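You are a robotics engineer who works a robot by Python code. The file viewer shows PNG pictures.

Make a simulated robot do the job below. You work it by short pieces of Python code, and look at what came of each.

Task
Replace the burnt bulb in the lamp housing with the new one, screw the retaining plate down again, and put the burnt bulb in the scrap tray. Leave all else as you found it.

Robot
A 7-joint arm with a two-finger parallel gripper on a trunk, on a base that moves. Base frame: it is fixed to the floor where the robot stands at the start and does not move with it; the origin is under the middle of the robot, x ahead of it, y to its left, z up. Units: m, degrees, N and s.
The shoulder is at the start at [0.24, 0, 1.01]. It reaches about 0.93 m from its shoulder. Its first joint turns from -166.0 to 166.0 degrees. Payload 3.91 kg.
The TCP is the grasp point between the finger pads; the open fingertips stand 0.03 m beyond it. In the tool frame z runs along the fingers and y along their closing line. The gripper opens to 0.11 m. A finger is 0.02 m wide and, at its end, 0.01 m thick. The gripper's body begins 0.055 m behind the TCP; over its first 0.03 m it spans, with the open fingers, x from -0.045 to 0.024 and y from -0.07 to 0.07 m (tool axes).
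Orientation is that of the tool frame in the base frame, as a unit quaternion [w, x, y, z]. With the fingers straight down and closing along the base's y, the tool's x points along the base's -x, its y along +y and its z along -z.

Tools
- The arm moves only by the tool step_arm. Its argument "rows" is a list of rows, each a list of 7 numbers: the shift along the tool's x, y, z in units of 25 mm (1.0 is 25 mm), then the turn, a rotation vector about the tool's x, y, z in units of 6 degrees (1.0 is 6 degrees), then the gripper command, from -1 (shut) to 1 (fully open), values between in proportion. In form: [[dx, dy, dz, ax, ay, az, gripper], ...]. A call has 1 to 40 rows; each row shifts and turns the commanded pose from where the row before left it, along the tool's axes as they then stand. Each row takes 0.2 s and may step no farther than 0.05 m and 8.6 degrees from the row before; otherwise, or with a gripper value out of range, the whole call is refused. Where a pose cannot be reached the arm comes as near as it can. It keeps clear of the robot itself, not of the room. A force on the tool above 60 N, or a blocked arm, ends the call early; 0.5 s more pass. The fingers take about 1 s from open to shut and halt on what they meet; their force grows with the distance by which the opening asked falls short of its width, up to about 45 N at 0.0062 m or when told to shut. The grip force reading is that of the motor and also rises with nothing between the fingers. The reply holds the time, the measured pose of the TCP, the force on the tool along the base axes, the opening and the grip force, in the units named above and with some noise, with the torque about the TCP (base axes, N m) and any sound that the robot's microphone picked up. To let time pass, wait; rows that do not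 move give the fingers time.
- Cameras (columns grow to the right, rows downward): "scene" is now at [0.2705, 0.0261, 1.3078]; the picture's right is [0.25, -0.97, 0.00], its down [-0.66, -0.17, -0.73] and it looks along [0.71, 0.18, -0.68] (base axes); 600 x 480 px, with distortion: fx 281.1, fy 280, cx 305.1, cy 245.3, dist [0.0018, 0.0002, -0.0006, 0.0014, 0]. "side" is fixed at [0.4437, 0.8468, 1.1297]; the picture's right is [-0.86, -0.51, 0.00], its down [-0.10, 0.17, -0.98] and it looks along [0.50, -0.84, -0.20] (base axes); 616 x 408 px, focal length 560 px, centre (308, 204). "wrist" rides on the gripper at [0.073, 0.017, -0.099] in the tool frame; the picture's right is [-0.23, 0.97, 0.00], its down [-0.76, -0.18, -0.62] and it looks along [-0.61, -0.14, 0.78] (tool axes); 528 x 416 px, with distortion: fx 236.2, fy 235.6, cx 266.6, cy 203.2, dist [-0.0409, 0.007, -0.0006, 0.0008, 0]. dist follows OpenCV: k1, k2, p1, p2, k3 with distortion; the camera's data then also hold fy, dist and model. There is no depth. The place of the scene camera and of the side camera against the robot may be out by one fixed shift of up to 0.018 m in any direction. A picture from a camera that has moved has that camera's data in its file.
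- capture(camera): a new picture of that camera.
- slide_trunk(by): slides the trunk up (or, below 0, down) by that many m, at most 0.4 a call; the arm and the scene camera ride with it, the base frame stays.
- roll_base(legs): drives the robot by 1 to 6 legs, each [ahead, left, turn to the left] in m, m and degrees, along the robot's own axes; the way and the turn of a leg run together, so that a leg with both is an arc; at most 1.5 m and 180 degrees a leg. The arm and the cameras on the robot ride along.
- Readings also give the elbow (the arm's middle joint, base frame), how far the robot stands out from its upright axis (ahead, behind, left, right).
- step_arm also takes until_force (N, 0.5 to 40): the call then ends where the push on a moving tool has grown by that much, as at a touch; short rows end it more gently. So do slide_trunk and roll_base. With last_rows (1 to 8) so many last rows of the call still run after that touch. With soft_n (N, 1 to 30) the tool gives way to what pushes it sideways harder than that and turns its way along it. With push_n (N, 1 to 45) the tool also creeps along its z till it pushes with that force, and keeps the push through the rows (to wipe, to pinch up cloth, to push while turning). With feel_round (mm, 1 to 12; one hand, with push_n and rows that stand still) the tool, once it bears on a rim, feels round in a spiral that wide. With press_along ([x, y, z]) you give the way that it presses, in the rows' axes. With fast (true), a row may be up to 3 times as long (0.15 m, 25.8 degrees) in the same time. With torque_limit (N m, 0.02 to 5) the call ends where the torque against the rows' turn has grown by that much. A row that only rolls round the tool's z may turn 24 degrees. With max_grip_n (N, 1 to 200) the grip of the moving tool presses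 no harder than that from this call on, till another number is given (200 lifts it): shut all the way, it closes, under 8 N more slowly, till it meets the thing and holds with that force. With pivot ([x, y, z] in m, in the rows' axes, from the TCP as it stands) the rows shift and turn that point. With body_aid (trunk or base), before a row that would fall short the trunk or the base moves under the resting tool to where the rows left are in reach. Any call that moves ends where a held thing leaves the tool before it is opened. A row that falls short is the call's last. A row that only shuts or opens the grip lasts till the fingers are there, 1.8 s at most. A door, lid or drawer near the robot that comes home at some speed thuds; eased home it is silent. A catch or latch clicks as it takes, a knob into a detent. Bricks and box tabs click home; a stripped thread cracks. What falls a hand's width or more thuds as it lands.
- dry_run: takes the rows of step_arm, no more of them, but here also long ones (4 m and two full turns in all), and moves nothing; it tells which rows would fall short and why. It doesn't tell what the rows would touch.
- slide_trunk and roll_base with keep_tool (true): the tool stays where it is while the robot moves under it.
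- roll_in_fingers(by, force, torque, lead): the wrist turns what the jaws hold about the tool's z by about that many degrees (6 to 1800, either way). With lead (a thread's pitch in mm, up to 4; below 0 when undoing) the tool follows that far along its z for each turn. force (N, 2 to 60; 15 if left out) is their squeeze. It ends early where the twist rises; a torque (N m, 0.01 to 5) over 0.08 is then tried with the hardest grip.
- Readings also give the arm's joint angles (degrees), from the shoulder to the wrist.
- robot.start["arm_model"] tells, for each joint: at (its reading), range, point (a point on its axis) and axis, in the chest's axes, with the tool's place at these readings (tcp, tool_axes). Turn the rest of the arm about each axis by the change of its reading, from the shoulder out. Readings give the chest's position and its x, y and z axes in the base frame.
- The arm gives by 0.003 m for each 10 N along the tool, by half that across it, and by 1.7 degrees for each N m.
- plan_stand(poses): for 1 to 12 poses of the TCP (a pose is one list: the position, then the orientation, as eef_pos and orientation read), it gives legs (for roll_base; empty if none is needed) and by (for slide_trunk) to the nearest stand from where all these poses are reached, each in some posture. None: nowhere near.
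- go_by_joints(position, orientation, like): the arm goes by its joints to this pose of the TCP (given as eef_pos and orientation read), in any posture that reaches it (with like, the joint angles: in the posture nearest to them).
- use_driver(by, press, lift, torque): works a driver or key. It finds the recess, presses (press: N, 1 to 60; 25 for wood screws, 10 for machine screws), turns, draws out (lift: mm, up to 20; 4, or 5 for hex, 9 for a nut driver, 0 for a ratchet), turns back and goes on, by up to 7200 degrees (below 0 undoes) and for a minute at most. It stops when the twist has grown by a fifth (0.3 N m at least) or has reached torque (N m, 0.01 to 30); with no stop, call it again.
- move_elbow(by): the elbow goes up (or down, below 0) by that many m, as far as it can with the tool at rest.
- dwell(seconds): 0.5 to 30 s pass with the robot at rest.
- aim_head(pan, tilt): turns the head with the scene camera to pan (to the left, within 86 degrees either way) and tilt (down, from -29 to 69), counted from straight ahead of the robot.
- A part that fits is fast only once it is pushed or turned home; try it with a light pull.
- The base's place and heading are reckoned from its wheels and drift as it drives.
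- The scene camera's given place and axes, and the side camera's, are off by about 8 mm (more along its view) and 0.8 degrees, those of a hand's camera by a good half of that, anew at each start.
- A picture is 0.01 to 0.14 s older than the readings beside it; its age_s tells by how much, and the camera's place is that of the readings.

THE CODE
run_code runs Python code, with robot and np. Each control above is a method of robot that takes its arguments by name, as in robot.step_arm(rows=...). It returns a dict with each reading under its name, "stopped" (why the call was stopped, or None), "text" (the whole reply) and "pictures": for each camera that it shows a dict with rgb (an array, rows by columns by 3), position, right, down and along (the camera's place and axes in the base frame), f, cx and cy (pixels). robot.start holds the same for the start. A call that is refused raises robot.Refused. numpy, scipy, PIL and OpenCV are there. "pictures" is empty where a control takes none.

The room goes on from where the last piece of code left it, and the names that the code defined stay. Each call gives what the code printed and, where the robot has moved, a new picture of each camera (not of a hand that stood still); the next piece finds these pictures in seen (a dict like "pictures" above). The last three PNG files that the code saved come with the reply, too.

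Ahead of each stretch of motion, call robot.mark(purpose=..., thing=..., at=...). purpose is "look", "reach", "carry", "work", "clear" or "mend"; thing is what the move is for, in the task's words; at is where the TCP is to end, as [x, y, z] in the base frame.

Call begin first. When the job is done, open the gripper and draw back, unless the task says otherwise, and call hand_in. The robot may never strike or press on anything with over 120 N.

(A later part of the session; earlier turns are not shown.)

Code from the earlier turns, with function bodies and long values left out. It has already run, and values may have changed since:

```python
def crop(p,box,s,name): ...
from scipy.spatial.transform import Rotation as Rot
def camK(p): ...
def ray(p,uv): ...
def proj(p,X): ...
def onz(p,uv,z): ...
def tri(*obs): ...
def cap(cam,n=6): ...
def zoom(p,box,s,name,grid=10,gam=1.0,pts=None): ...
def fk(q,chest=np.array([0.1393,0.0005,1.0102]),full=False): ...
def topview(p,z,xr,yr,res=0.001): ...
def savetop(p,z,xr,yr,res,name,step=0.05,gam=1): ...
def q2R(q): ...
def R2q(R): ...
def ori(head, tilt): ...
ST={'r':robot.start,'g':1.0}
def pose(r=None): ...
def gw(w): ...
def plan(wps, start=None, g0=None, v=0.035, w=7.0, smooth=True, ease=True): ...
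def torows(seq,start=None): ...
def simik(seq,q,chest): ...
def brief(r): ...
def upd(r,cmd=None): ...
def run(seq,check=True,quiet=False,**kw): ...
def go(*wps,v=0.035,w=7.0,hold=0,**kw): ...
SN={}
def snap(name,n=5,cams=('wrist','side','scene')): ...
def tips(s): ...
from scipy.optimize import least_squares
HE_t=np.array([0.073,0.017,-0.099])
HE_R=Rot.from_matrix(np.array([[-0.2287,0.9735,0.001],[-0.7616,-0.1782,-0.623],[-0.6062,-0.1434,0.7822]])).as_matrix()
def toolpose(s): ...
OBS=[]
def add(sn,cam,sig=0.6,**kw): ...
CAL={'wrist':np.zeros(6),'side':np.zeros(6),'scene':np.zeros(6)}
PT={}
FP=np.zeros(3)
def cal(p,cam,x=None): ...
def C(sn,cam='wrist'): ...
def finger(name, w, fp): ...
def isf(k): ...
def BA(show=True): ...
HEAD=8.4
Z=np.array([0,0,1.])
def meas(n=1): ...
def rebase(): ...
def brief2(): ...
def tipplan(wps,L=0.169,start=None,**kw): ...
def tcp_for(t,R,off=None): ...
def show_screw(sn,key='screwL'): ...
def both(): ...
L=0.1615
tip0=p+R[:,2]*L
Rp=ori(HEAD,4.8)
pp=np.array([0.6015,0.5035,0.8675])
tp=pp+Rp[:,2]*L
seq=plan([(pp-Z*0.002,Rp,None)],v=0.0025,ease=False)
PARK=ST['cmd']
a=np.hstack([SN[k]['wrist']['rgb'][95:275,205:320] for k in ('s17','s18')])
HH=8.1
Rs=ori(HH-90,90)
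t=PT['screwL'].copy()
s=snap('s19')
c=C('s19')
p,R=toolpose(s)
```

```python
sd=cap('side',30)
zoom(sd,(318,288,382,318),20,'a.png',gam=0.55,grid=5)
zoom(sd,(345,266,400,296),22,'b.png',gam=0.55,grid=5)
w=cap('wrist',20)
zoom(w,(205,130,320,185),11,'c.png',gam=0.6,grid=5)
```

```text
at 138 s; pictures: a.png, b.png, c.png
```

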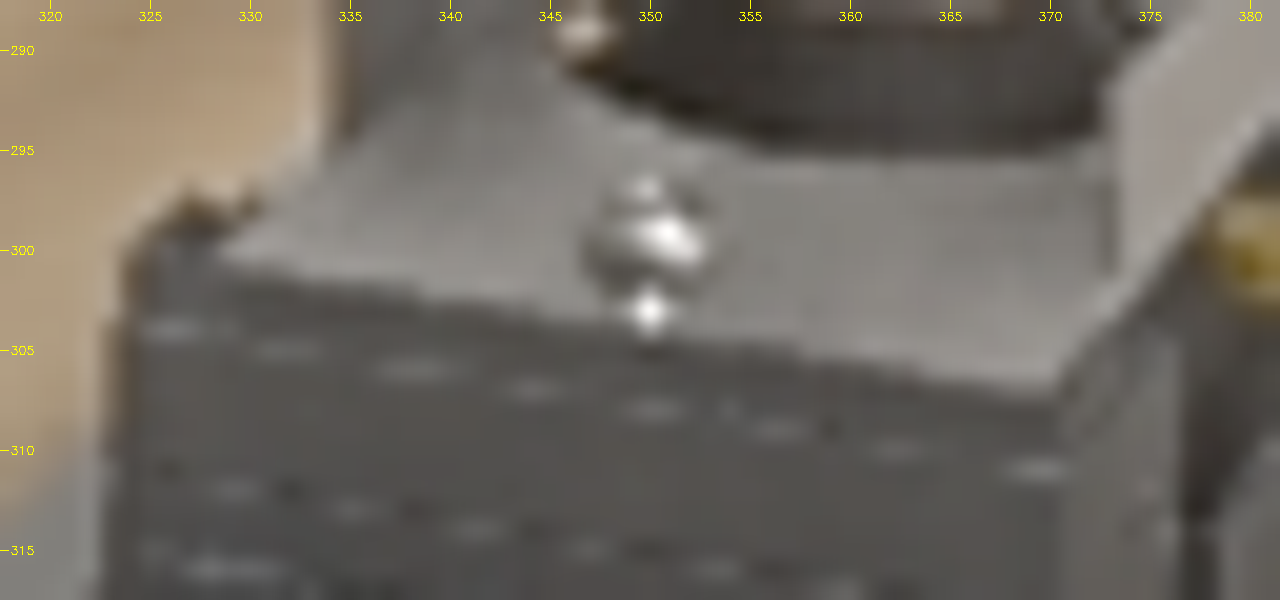

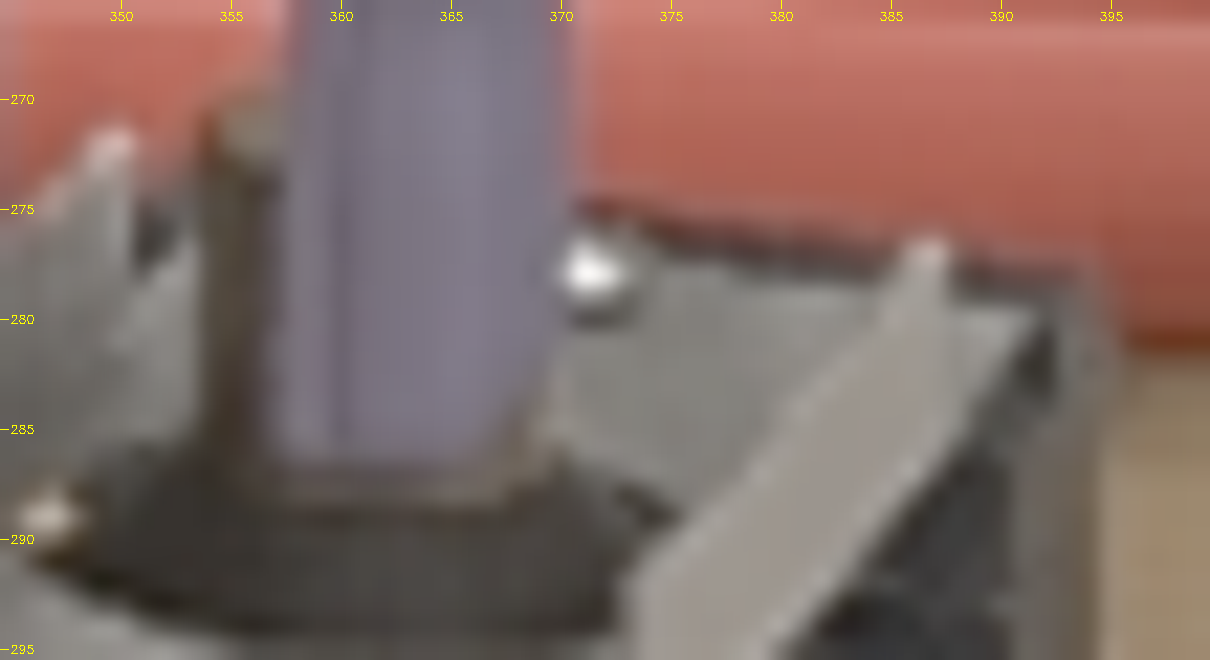

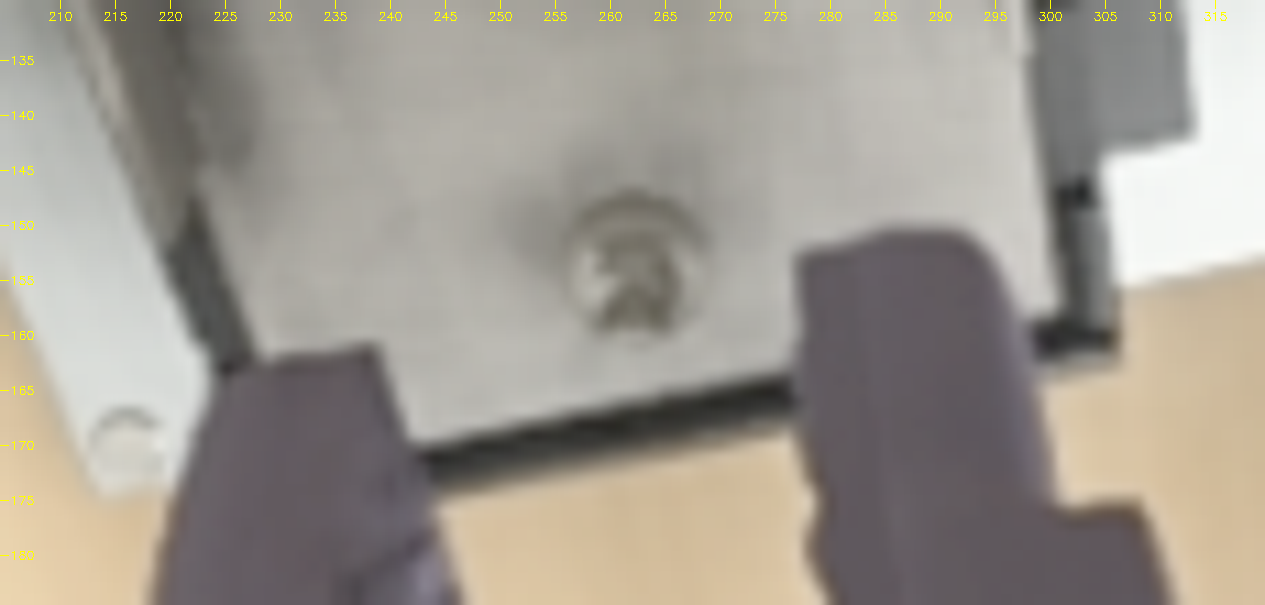

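```python
DP={}
def basepose(s):
    p2,R2=toolpose(s);p1,R1=s['pose'];return (p1+p2)/2,Rot.from_matrix(np.array([R1,R2])).mean().as_matrix()
def TPs(sn,d=None):
    s=SN[sn]
    if 'bp' not in s: s['bp']=basepose(s)
    p,R=s['bp'];d=DP.get(sn,np.zeros(6)) if d is None else d
    return p+d[:3],Rot.from_rotvec(d[3:]).as_matrix()@R
def wcam(sn,p,R,x=None):
    q=dict(SN[sn]['wrist']);q['position']=p+R@HE_t;q['right'],q['down'],q['along']=HE_R@R.T;return cal(q,'wrist',x)
def C(sn,cam='wrist'):
    return wcam(sn,*TPs(sn)) if cam=='wrist' else cal(SN[sn][cam],cam)
def BA(show=True,only=None):
    names=sorted({o[2] for o in OBS if not isf(o[2])});names=[n for n in names if sum(o[2]==n for o in OBS)>1]
    obs=[o for o in OBS if isf(o[2]) or o[2] in names]
    X0=[PT[n] if n in PT else tri(*[(C(o[0],o[1]),o[3]) for o in obs if o[2]==n])[0] for n in names]
    keys=sorted({(o[0],o[1]) for o in obs});sns=sorted({o[0] for o in obs if o[1]=='wrist' or isf(o[2])});n0=21+6*len(sns)
    grp={k:[o for o in obs if (o[0],o[1])==k] for k in keys}
    def res(x):
        cx={'wrist':x[:6],'side':x[6:12],'scene':x[12:18]};fp=x[18:21];dp=dict(zip(sns,x[21:n0].reshape(-1,6)));X=dict(zip(names,x[n0:].reshape(-1,3)));out=[]
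        for k in keys:
            oo=grp[k];p,R=TPs(k[0],dp.get(k[0]))
            cm=wcam(k[0],p,R,cx['wrist']) if k[1]=='wrist' else cal(SN[k[0]][k[1]],k[1],cx[k[1]])
            W=[p+R@finger(o[2],SN[k[0]]['width'],fp) if isf(o[2]) else X[o[2]] for o in oo]
            out.append(((proj(cm,W)-np.array([o[3] for o in oo]))/np.array([o[4] for o in oo])[:,None]).ravel())
        pr=np.r_[x[:3]/0.006,x[3:6]/0.01,x[6:9]/0.012,x[9:12]/0.015,x[12:15]/0.012,x[15:18]/0.015,fp/np.array([0.0007,0.0007,0.001]),(x[21:n0].reshape(-1,6)/np.array([.0006]*3+[.002]*3)).ravel()]
        return np.r_[np.concatenate(out),pr]
    x=np.r_[CAL['wrist'],CAL['side'],CAL['scene'],FP,np.ravel([DP.get(k,np.zeros(6)) for k in sns]),np.ravel(X0)]
    sol=least_squares(res,x,x_scale=0.001,loss='soft_l1',f_scale=2,max_nfev=12);x=sol.x
    CAL.update(wrist=x[:6],side=x[6:12],scene=x[12:18]);FP[:]=x[18:21];DP.update(dict(zip(sns,x[21:n0].reshape(-1,6))));PT.update(dict(zip(names,x[n0:].reshape(-1,3))))
    sd=np.sqrt(np.diag(np.linalg.inv(sol.jac.T@sol.jac)))
    if show:
        for i,c in enumerate(CAL): print(c,CAL[c][:3]*1000,np.degrees(CAL[c][3:]),'sd',(sd[6*i:6*i+3]*1000).round(1))
        print('fp',FP*1000)
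        for i,n in enumerate(names):
            if only is None or n in only: print(n,PT[n],(sd[n0+3*i:n0+3+3*i]*1000).round(1))
        r=res(x)[:-n0].reshape(-1,2);oo=[o for k in keys for o in grp[k]]
        print('rms',np.sqrt((r**2).mean()),[(o[0],o[1],o[2],(e*o[4]).round(1)) for o,e in zip(oo,r) if np.linalg.norm(e)>2])
add('s19','wrist',sig=0.5,screwL=(262.2,154.0),oldpin=(241.4,101.7),baseBL=(213.3,174.7),baseFL=(330.5,151),plFL=(301.3,158.3),fPP=(276.7,152.7),fMP=(239,160.8),holeL=(123.5,137.3),holeR=(96,92))
add('s19','side',sig=0.6,fMM=(338.6,283.5),fPM=(357,286.6))
add('s15','wrist',sig=0.5,plFR=(274.4,79.3),plBR=(239,112),screwR=(262.6,103.4))
add('s16','wrist',sig=0.5,plFR=(280.2,82.3),plBR=(237.3,106.6),screwR=(263,103.9))
add('s14','wrist',sig=0.5,plBL=(257.5,75),plFL=(248.3,122.7),screwL=(262.2,102.7),baseFL=(232.3,130.3))
add('s13','wrist',sig=0.5,plBL=(237.5,104),plFL=(280,119.5),screwL=(262.1,102.8),baseFL=(293.5,129.5))
add('s11','wrist',sig=0.5,plBL=(241,94.7),plFL=(279.7,108.5),plFR=(317.7,9))
add('s0','side',sig=0.5,plFR=(391.8,279.7))
BA()
c=C('s19');d=C('s19','side');hu=np.array([np.cos(np.radians(HH)),np.sin(np.radians(HH)),0]);hv=np.cross(Z,hu)
O=(PT['screwL']+PT['screwR'])/2
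for z in (0.887,0.888,0.889,0.89,0.891,0.892):
    print(z,[round(float((a-O)@hv*1000),1) for a in (onz(c,(260,166.8),z),onz(c,(260,170.3),z),onz(c,(260,171.9),z),onz(d,(350,303.9),z),onz(d,(350,307.9),z),onz(d,(380,278.1),z),onz(d,(380,275.9),z))])
```

```text
wrist [ 2.0193 -2.6939  6.5222] [ 0.2116 -0.512  -0.12  ] sd [0.3 0.5 0.6]
side [  7.6985   3.0929 -19.0582] [ 0.3579 -0.1804  0.3812] sd [1.8 1.8 1.5]
scene [-3.2158  1.5567 -2.4422] [ 0.9417  0.3516 -0.6638] sd [3.4 3.8 3.2]
fp [-0.5186  0.9442 -0.2783]
baseBL [0.7439 0.3388 0.8524] [0.5 0.4 0.7]
baseFL [0.6418 0.3246 0.8537] [0.4 0.4 0.8]
baseFR [0.6614 0.1866 0.8529] [1.  1.2 1.2]
cardL [0.863  0.4469 0.8524] [0.8 0.6 0.9]
cardTL [1.0143 0.4604 1.114 ] [2.3 1.7 1.2]
cardTR [1.0556 0.0438 1.1135] [2.8 2.6 1.9]
drvhole [0.8053 0.536  0.881 ] [0.7 0.6 0.9]
drvtip [0.9957 0.5427 0.8545] [1.7 1.  1.4]
gasFR [0.7313 0.5712 0.8528] [1.2 0.9 1.1]
holeL [0.8036 0.2942 0.8604] [0.6 0.5 0.8]
holeR [0.808  0.2607 0.8602] [0.7 0.5 1.1]
kitFR [0.5913 0.5466 0.8529] [1.  1.3 2. ]
newpin [0.6572 0.4341 0.9147] [0.5 0.4 0.6]
oldpin [0.7025 0.2627 0.9157] [0.4 0.4 0.9]
padBL [0.6975 0.4731 0.8564] [0.7 0.4 0.7]
padBR [0.7083 0.3955 0.8565] [0.7 0.6 0.8]
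padFL [0.6199 0.4627 0.8564] [0.6 0.4 1.3]
padFR [0.6305 0.3846 0.8568] [0.5 0.5 0.7]
plBL [0.7198 0.3177 0.8861] [0.5 0.6 2.1]
plBR [0.7344 0.2143 0.8887] [ 3.1  2.9 12.9]
plFL [0.6705 0.3111 0.887 ] [0.5 0.6 1.3]
plFR [0.6847 0.2076 0.8876] [0.5 0.5 1. ]
screwL [0.6968 0.3042 0.8896] [0.4 0.4 0.8]
screwR [0.708  0.2212 0.8893] [0.5 0.5 1.1]
rms 0.3956934099786708 []
0.887 [52.4, 55.2, 56.4, 48.1, 59.6, -52.8, -61.4]
0.888 [51.8, 54.6, 55.9, 50.5, 61.9, -50.0, -58.5]
0.889 [51.3, 54.0, 55.3, 52.9, 64.2, -47.2, -55.7]
0.89 [50.7, 53.4, 54.7, 55.3, 66.6, -44.4, -52.8]
0.891 [50.2, 52.9, 54.1, 57.7, 68.9, -41.6, -50.0]
0.892 [49.6, 52.3, 53.5, 60.1, 71.3, -38.8, -47.2]
at 138 s; pictures: none, as the robot has not moved
```

```python
def fix(sn):
    # set the tracked pose to the fitted pose of this picture
    ST['cmd']=TPs(sn);return ST['cmd']
print(TPs('s19')[0],ST['cmd'][0]);fix('s19')
t=PT['screwL'].copy();Rs=ori(HH-130,90)
robot.mark(purpose='reach',thing='left screw',at=[t[0],t[1],0.92])
go(([t[0],t[1],0.924],Rs,gw(0.016)),v=0.01,quiet=True)
seq=plan([([t[0],t[1],0.9155],Rs,None)],v=0.001,ease=False);r=run(seq,until_force=2);brief2()
s=snap('s20');p,R=basepose(s);print(p)
zoom(s['wrist'],(205,130,320,215),11,'a.png',gam=0.6,grid=5,pts=proj(C('s20'),[p+R@np.array([0,0,0.03])]))
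zoom(s['side'],(318,278,382,318),20,'b.png',gam=0.6,grid=5)
```

```text
[0.6971 0.3044 0.9407] [0.6962 0.3037 0.941 ]
t 142.3 stop: stopped in row 8: the force on the tool changed by as much as was asked; the commanded pose now lies on the row's line, as far along as the tool got | p [0.6978 0.3041 0.9208] z [ 0.0054 -0.0016 -1.    ] x [-0.5314 -0.8471 -0.0016] | F [-0.8, -0.2, 0.5] T [-0.01, -0.03, 0.0] | w 0.0156 gf 0.5 | q [12.6, 84.0, -89.5, 92.3, 83.8, -90.7, 21.7] elbow [0.6, -0.044, 1.1266] trunk [-0.676, 0.006]
   >> joints allow a turn about the tool's z of: [160.0, -190.0]
   >> stopped in row 8: the force on the tool changed by as much as was asked; the commanded pose now lies on the row's line, as far along as the tool got
   err [ 1.0341 -0.0786  5.3   ] [-0.0891 -0.3117 -0.2023]
   true p [0.6963 0.3042 0.9208] z [ 0.0067  0.0002 -1.    ] x [-0.5297 -0.8482 -0.0038] 
[0.697  0.3042 0.9208]
at 142 s; pictures: scene, wrist, side, a.png, b.png
```

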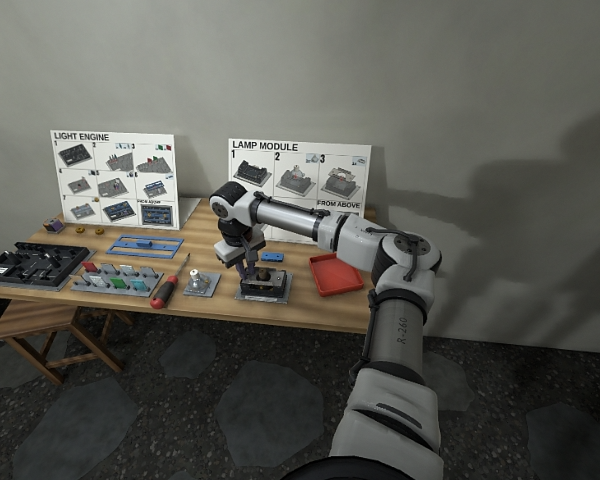

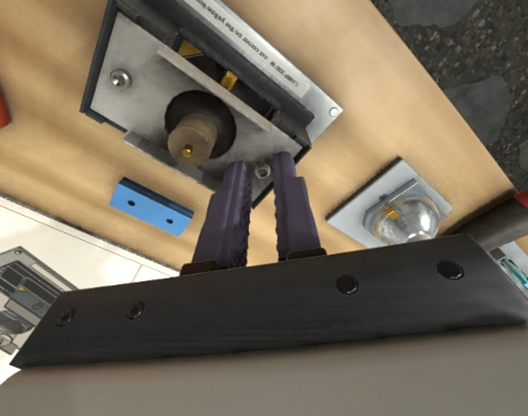

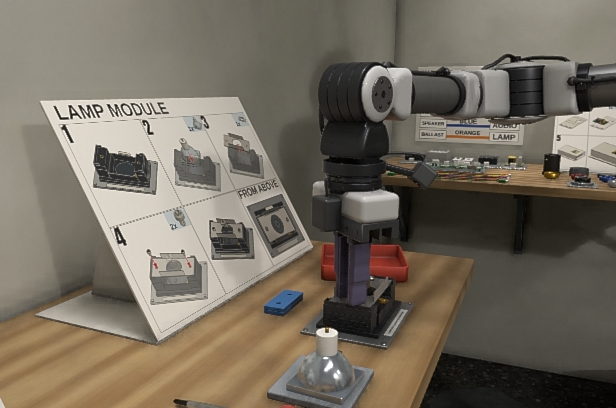

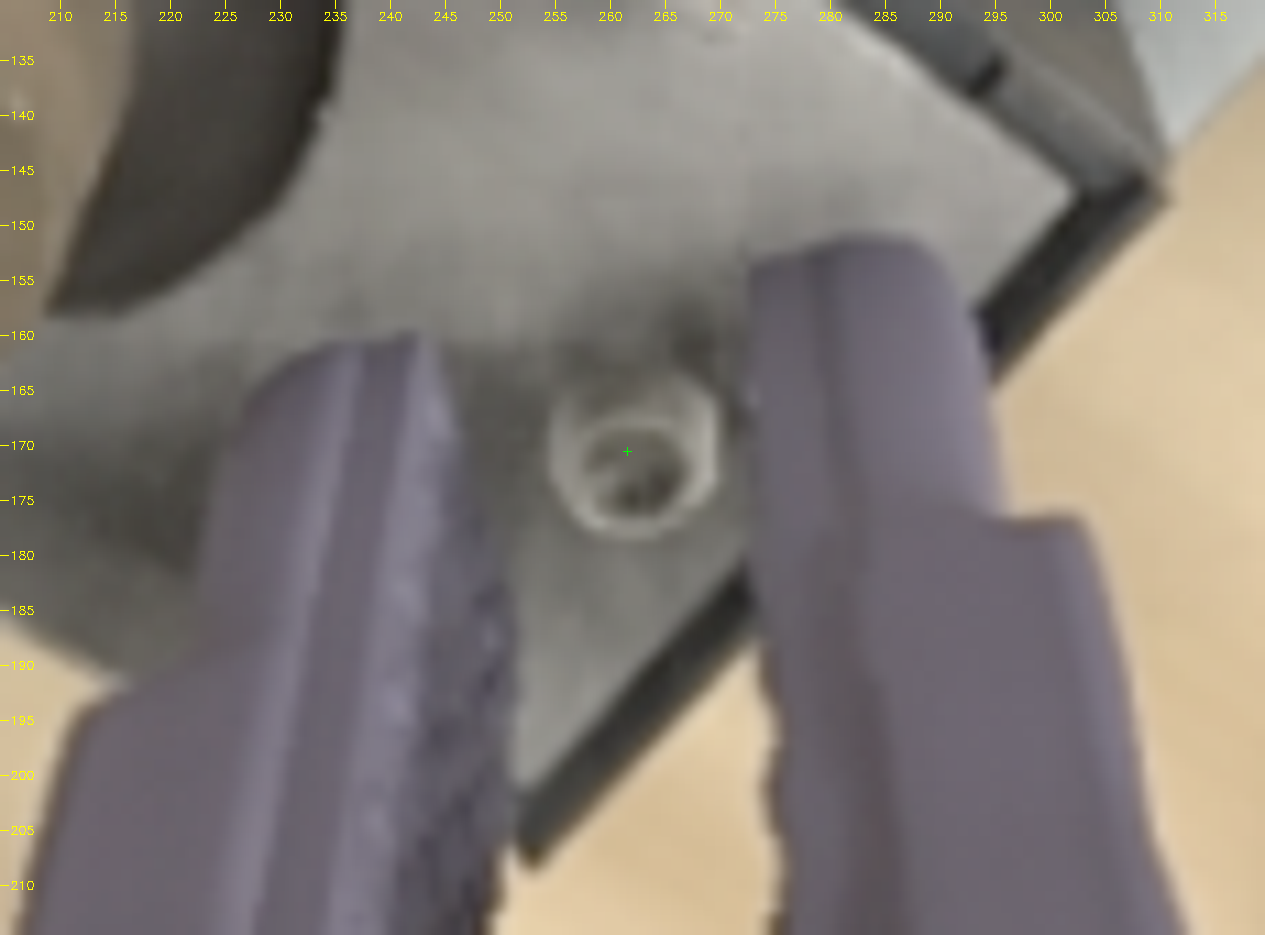

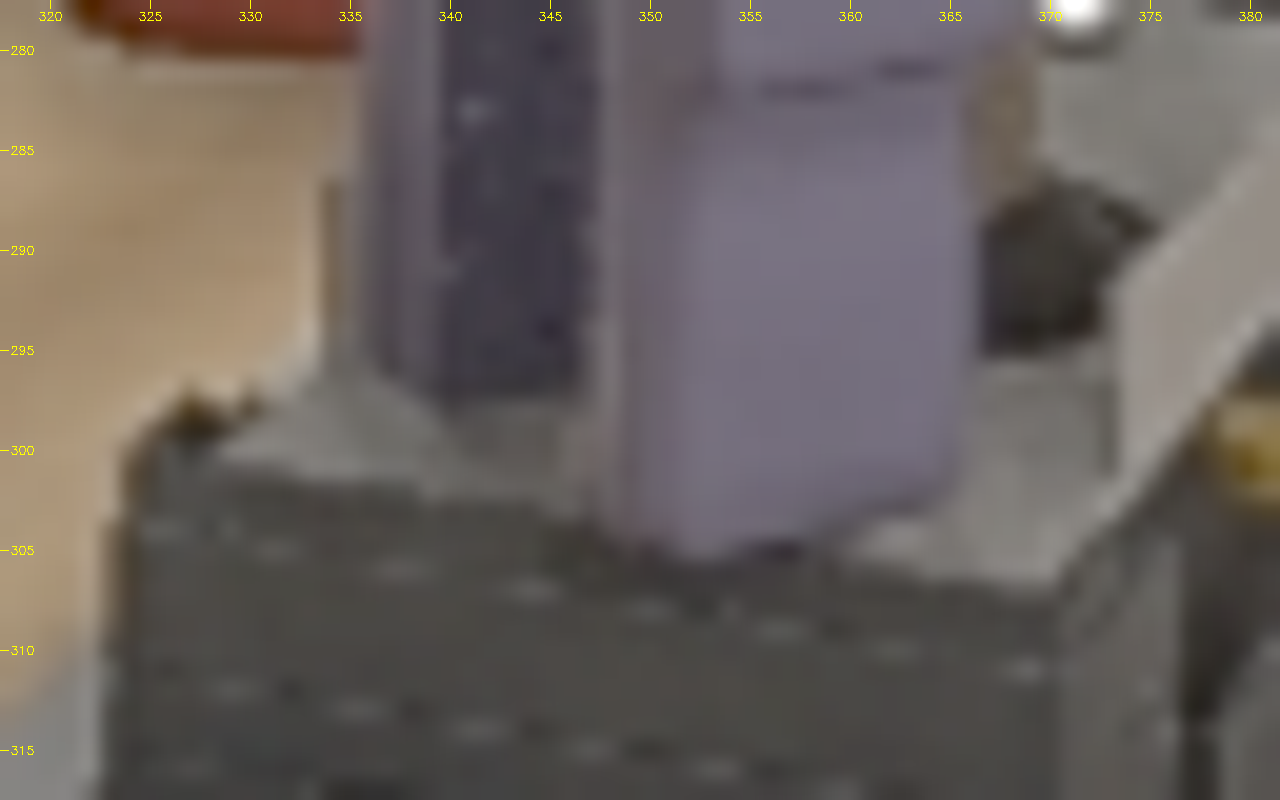

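```python
ST['cmd']=basepose(SN['s20'])
robot.mark(purpose='work',thing='left screw',at=list(ST['cmd'][0]))
r=go((None,None,-1),hold=2,max_grip_n=15);s=snap('s21')
zoom(s['wrist'],(205,130,320,215),11,'a.png',gam=0.6,grid=5)
zoom(np.rot90(SN['s20']['wrist']['rgb'][0:140,180:360],2),(0,0,180,140),7,'b.png',grid=0)
```

```text
t 143.7 stop: None | p [0.6975 0.3042 0.9208] z [ 0.0054 -0.0016 -1.    ] x [-0.5314 -0.8471 -0.0016] | F [-1.2, -0.1, 0.2] T [0.01, 0.0, 0.01] | w 0.0075 gf 22.6 | q [12.6, 84.0, -89.5, 92.3, 83.8, -90.7, 21.7] elbow [0.6, -0.044, 1.1266] trunk [-0.676, 0.006]
   >> mean force: [-0.34, 0.01, -0.04]
   >> joints allow a turn about the tool's z of: [160.0, -190.0]
   err [0.4726 0.034  0.0143] [-0.0511  0.0368 -0.0569]
at 144 s; pictures: scene, wrist, side, a.png, b.png
```

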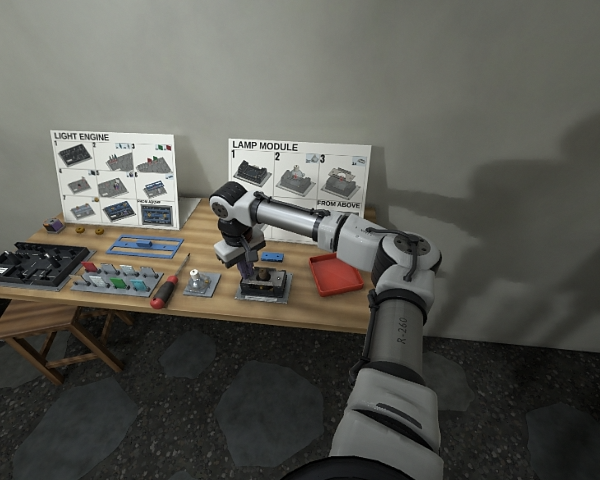

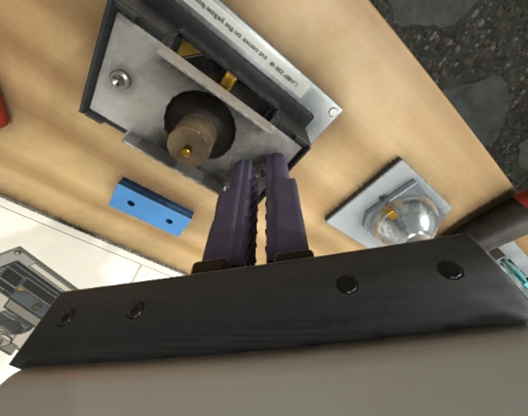

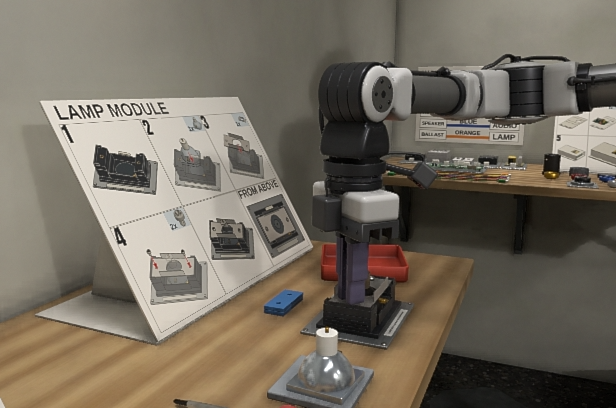

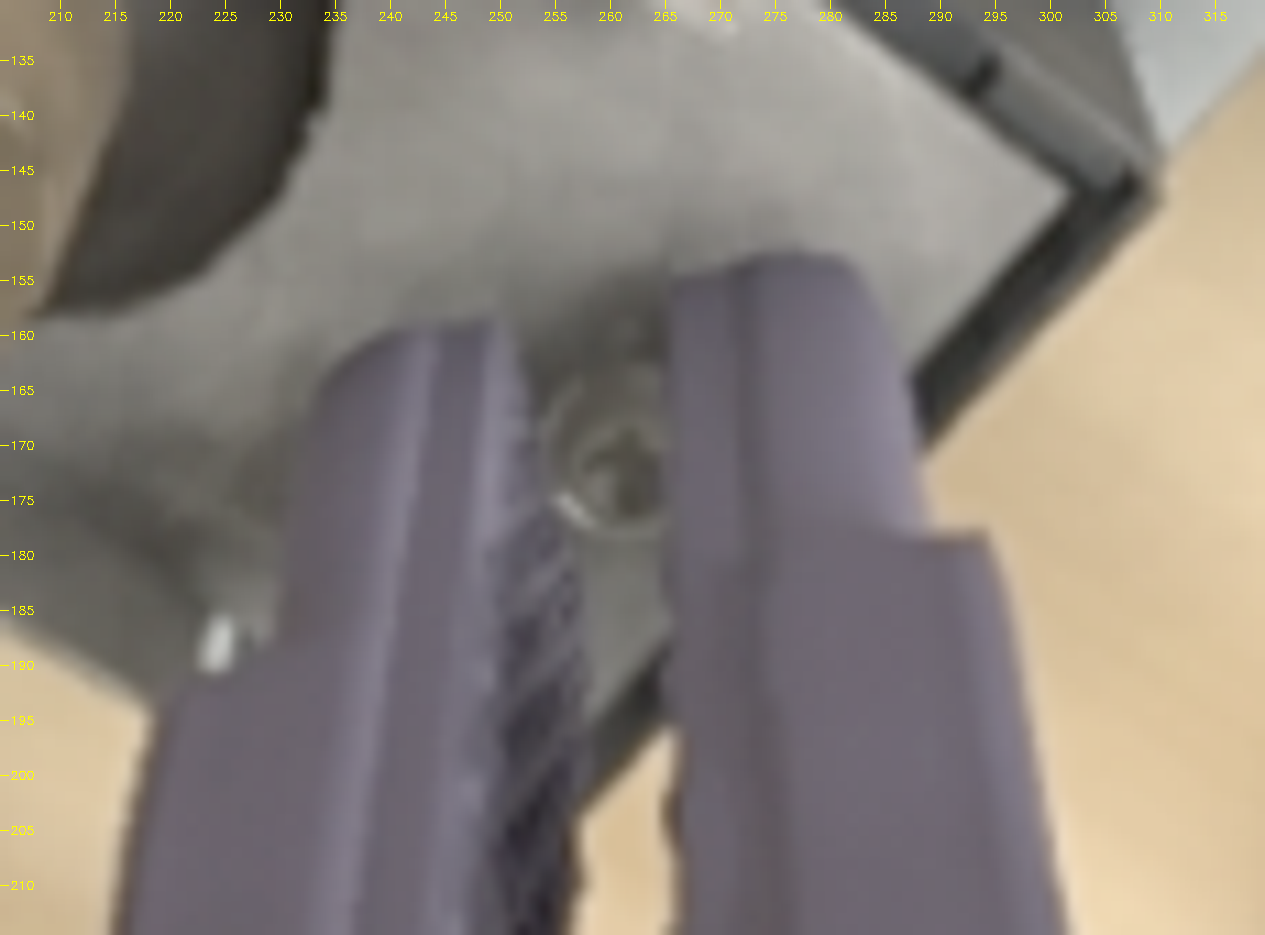

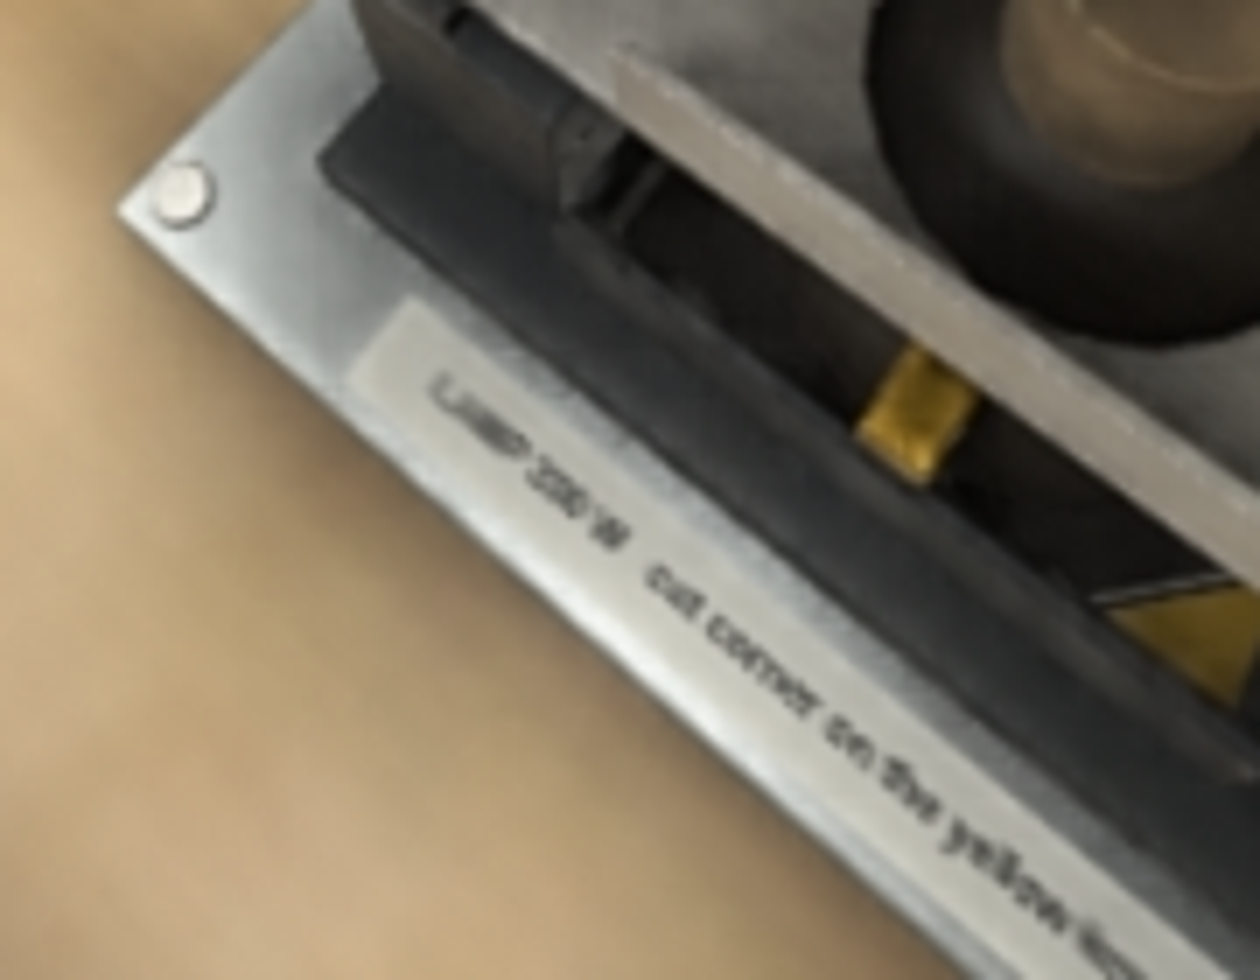

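```python
r=upd(robot.roll_in_fingers(by=-720,force=15,lead=-0.7));brief(r);brief2();s=snap('s22');p,R=basepose(s)
def look_tips(sn):
    s=SN[sn];p,R=basepose(s);t=p+R@np.array([0,0,0.03])
    zoom(s['wrist'],(205,130,320,215),11,'a.png',gam=0.6,grid=5,pts=proj(C(sn),[t]))
    u,v=proj(C(sn,'side'),t)[0].round().astype(int)
    zoom(s['side'],(u-32,v-20,u+32,v+20),20,'b.png',gam=0.6,grid=5)
look_tips('s22')
```

```text
t 199.3 stop: None | p [0.6966 0.3051 0.9224] z [ 0.012   0.0113 -0.9999] x [-0.5214 -0.8531 -0.0159] | F [-0.2, 0.0, 0.1] T [-0.02, 0.03, -0.02] | w 0.0146 gf 0.0 | q [5.7, 58.0, -60.7, 92.8, 55.0, -115.2, 11.7] elbow [0.5556, -0.0001, 0.9875] trunk [-0.677, 0.006]
   >> mean force: [0.27, -0.04, 0.01]
   >> fingers rolled: -720.0
   >> strokes: 6
   true p [0.6973 0.3051 0.9212] z [ 0.0115  0.0133 -0.9998] x [-0.5214 -0.8532 -0.0174]
at 199 s; pictures: scene, wrist, side, a.png, b.png
```

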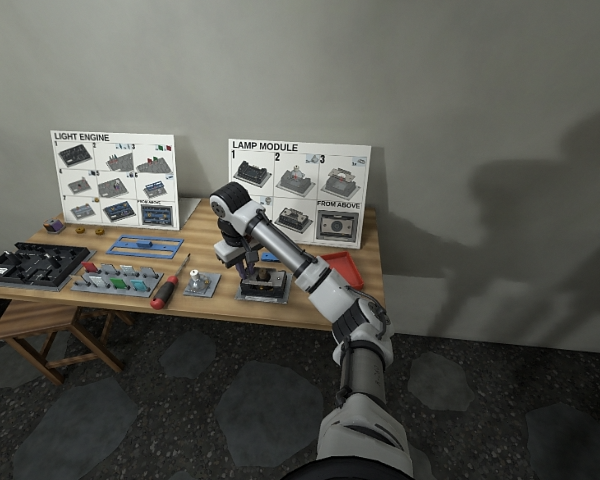

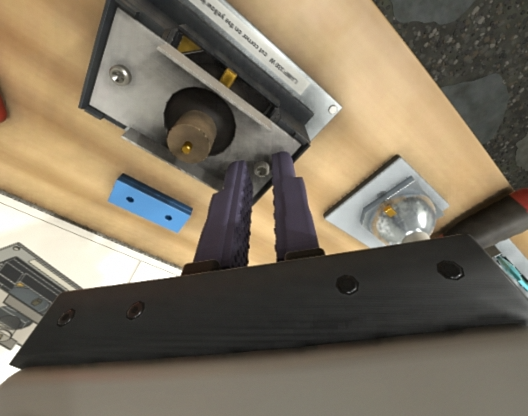

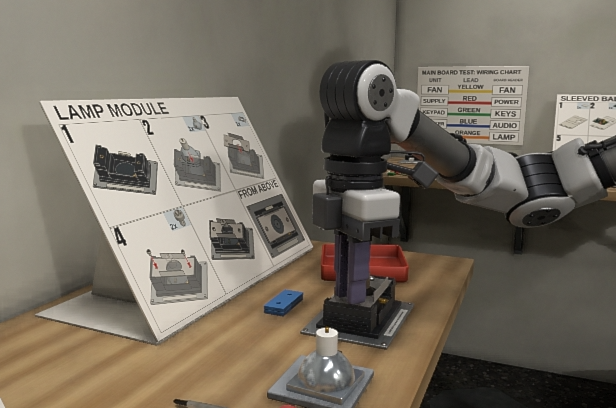

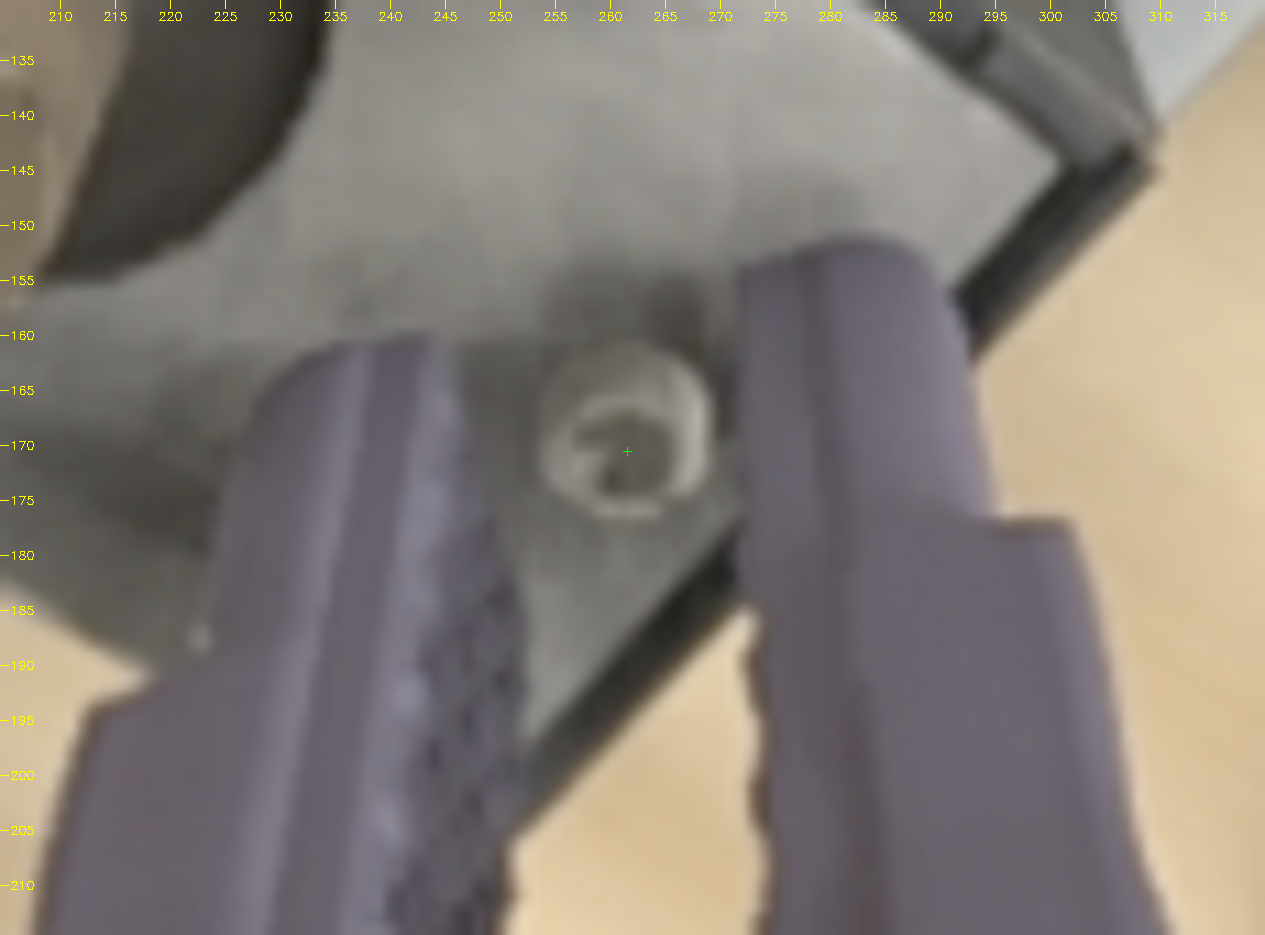

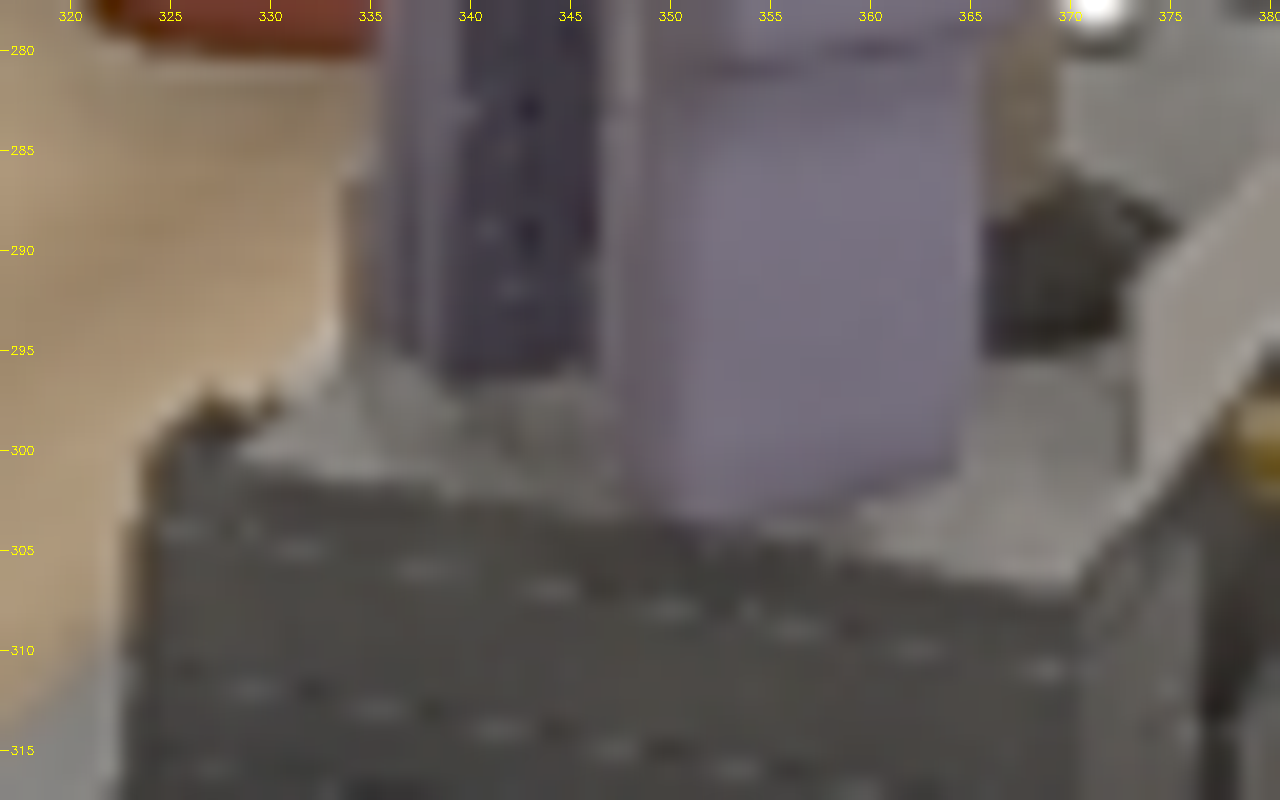

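```python
robot.mark(purpose='work',thing='left screw',at=[0.697,0.3042,0.925])
r=upd(robot.move_elbow(by=0.22));brief(r);brief2()
s=snap('s23');look_tips('s23')
```

```text
t 201.2 stop: None | p [0.6963 0.3049 0.9228] z [ 0.011   0.0131 -0.9999] x [-0.5214 -0.8531 -0.0169] | F [0.1, 0.6, 0.3] T [-0.01, -0.01, 0.03] | w 0.0146 gf 0.2 | q [11.6, 97.7, -102.2, 93.0, 96.7, -76.7, 21.4] elbow [0.5978, -0.0384, 1.2001] trunk [-0.677, 0.006]
   true p [0.697  0.3049 0.9217] z [ 0.0117  0.0136 -0.9998] x [-0.5215 -0.8531 -0.0177]
at 201 s; pictures: scene, wrist, side, a.png, b.png
```

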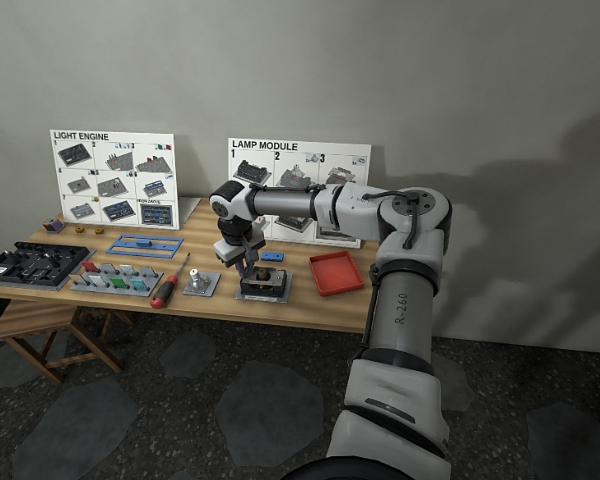

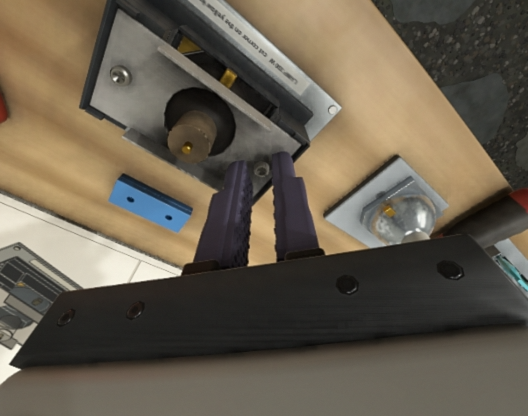

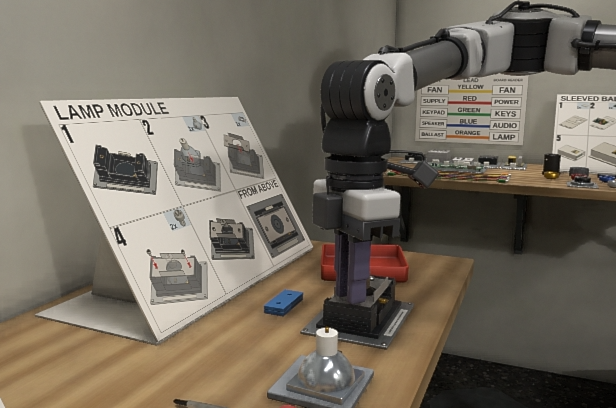

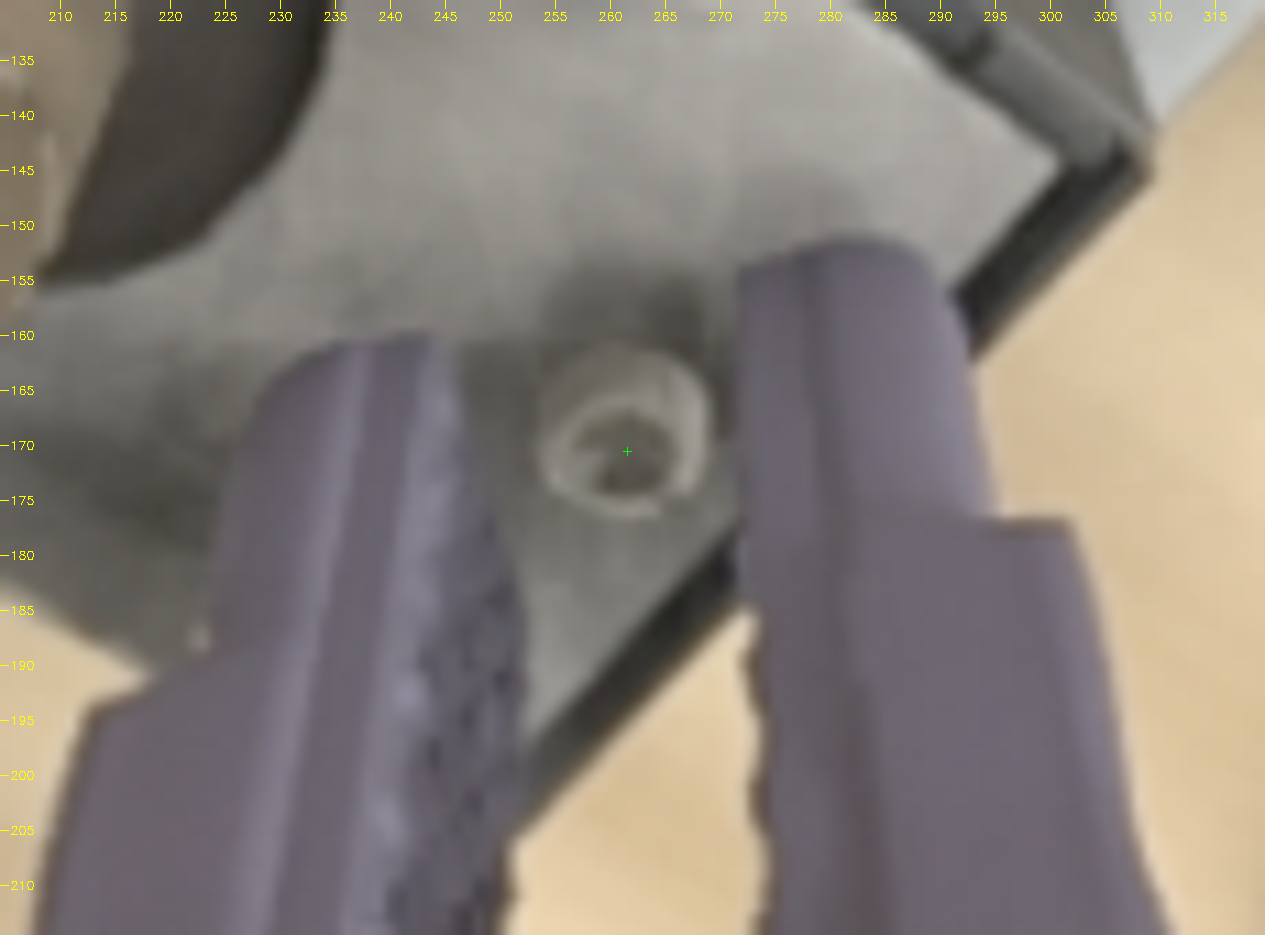

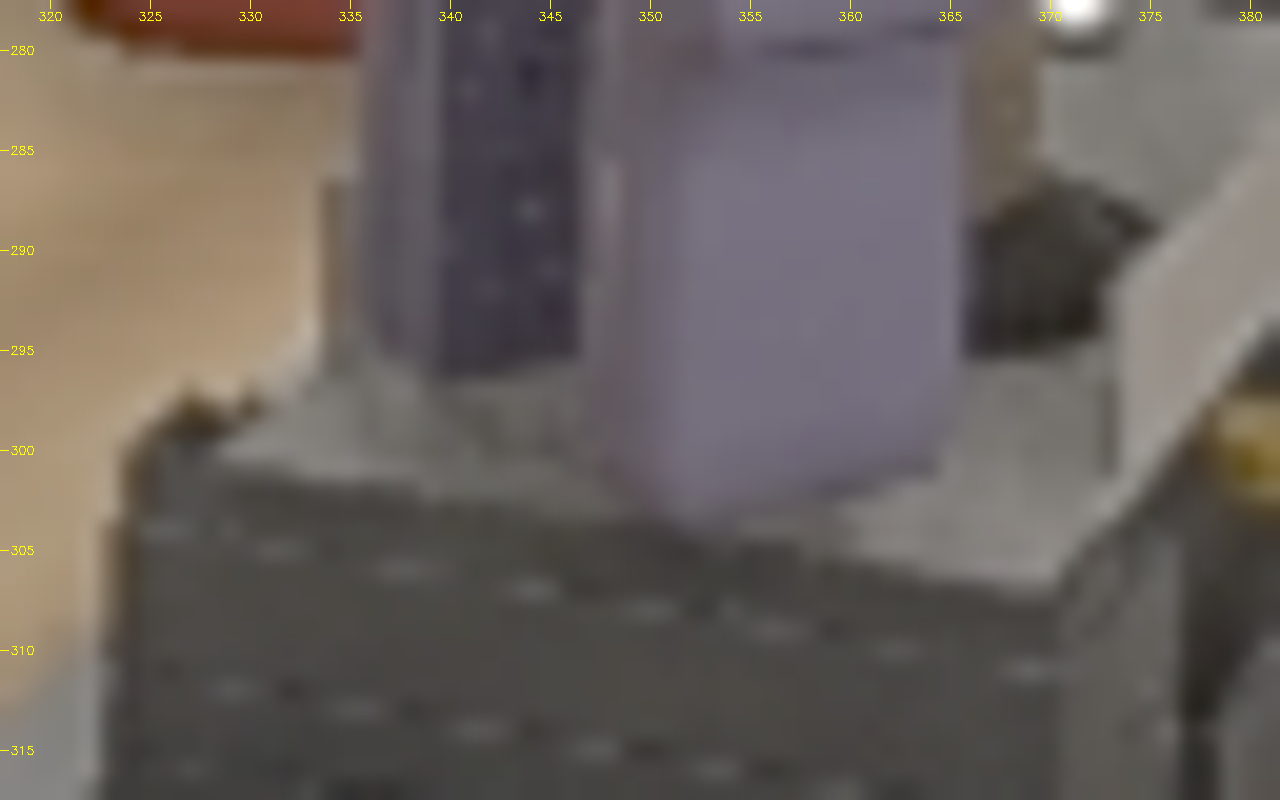

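```python
p,R=basepose(SN['s23']);ST['cmd']=(p,R);ST['g']=gw(0.0146)
go(([0.6968,0.3042,p[2]-0.001],Rs,None),quiet=True)
r=upd(robot.roll_in_fingers(by=-1080,force=15,lead=-0.7));brief(r);brief2();s=snap('s24');look_tips('s24')
```

```text
t 246.5 stop: it has come off its thread and is still held | p [0.6974 0.3054 0.9284] z [ 0.0015 -0.0081 -1.    ] x [ 0.6624  0.7491 -0.0051] | F [-0.1, 0.4, -0.7] T [0.0, 0.03, 0.0] | w 0.0077 gf 30.8 | q [11.6, 77.8, -82.1, 92.0, 77.8, -98.6, -149.8] elbow [0.5921, -0.0377, 1.088] trunk [-0.675, 0.008]
   >> fingers rolled: -710.0
   >> strokes: 5
   >> stopped: it has come off its thread and is still held
   true p [0.6971 0.3036 0.9287] z [ 0.0021 -0.011  -0.9999] x [ 0.6627  0.7488 -0.0068]
at 246 s; pictures: scene, wrist, side, a.png, b.png
```

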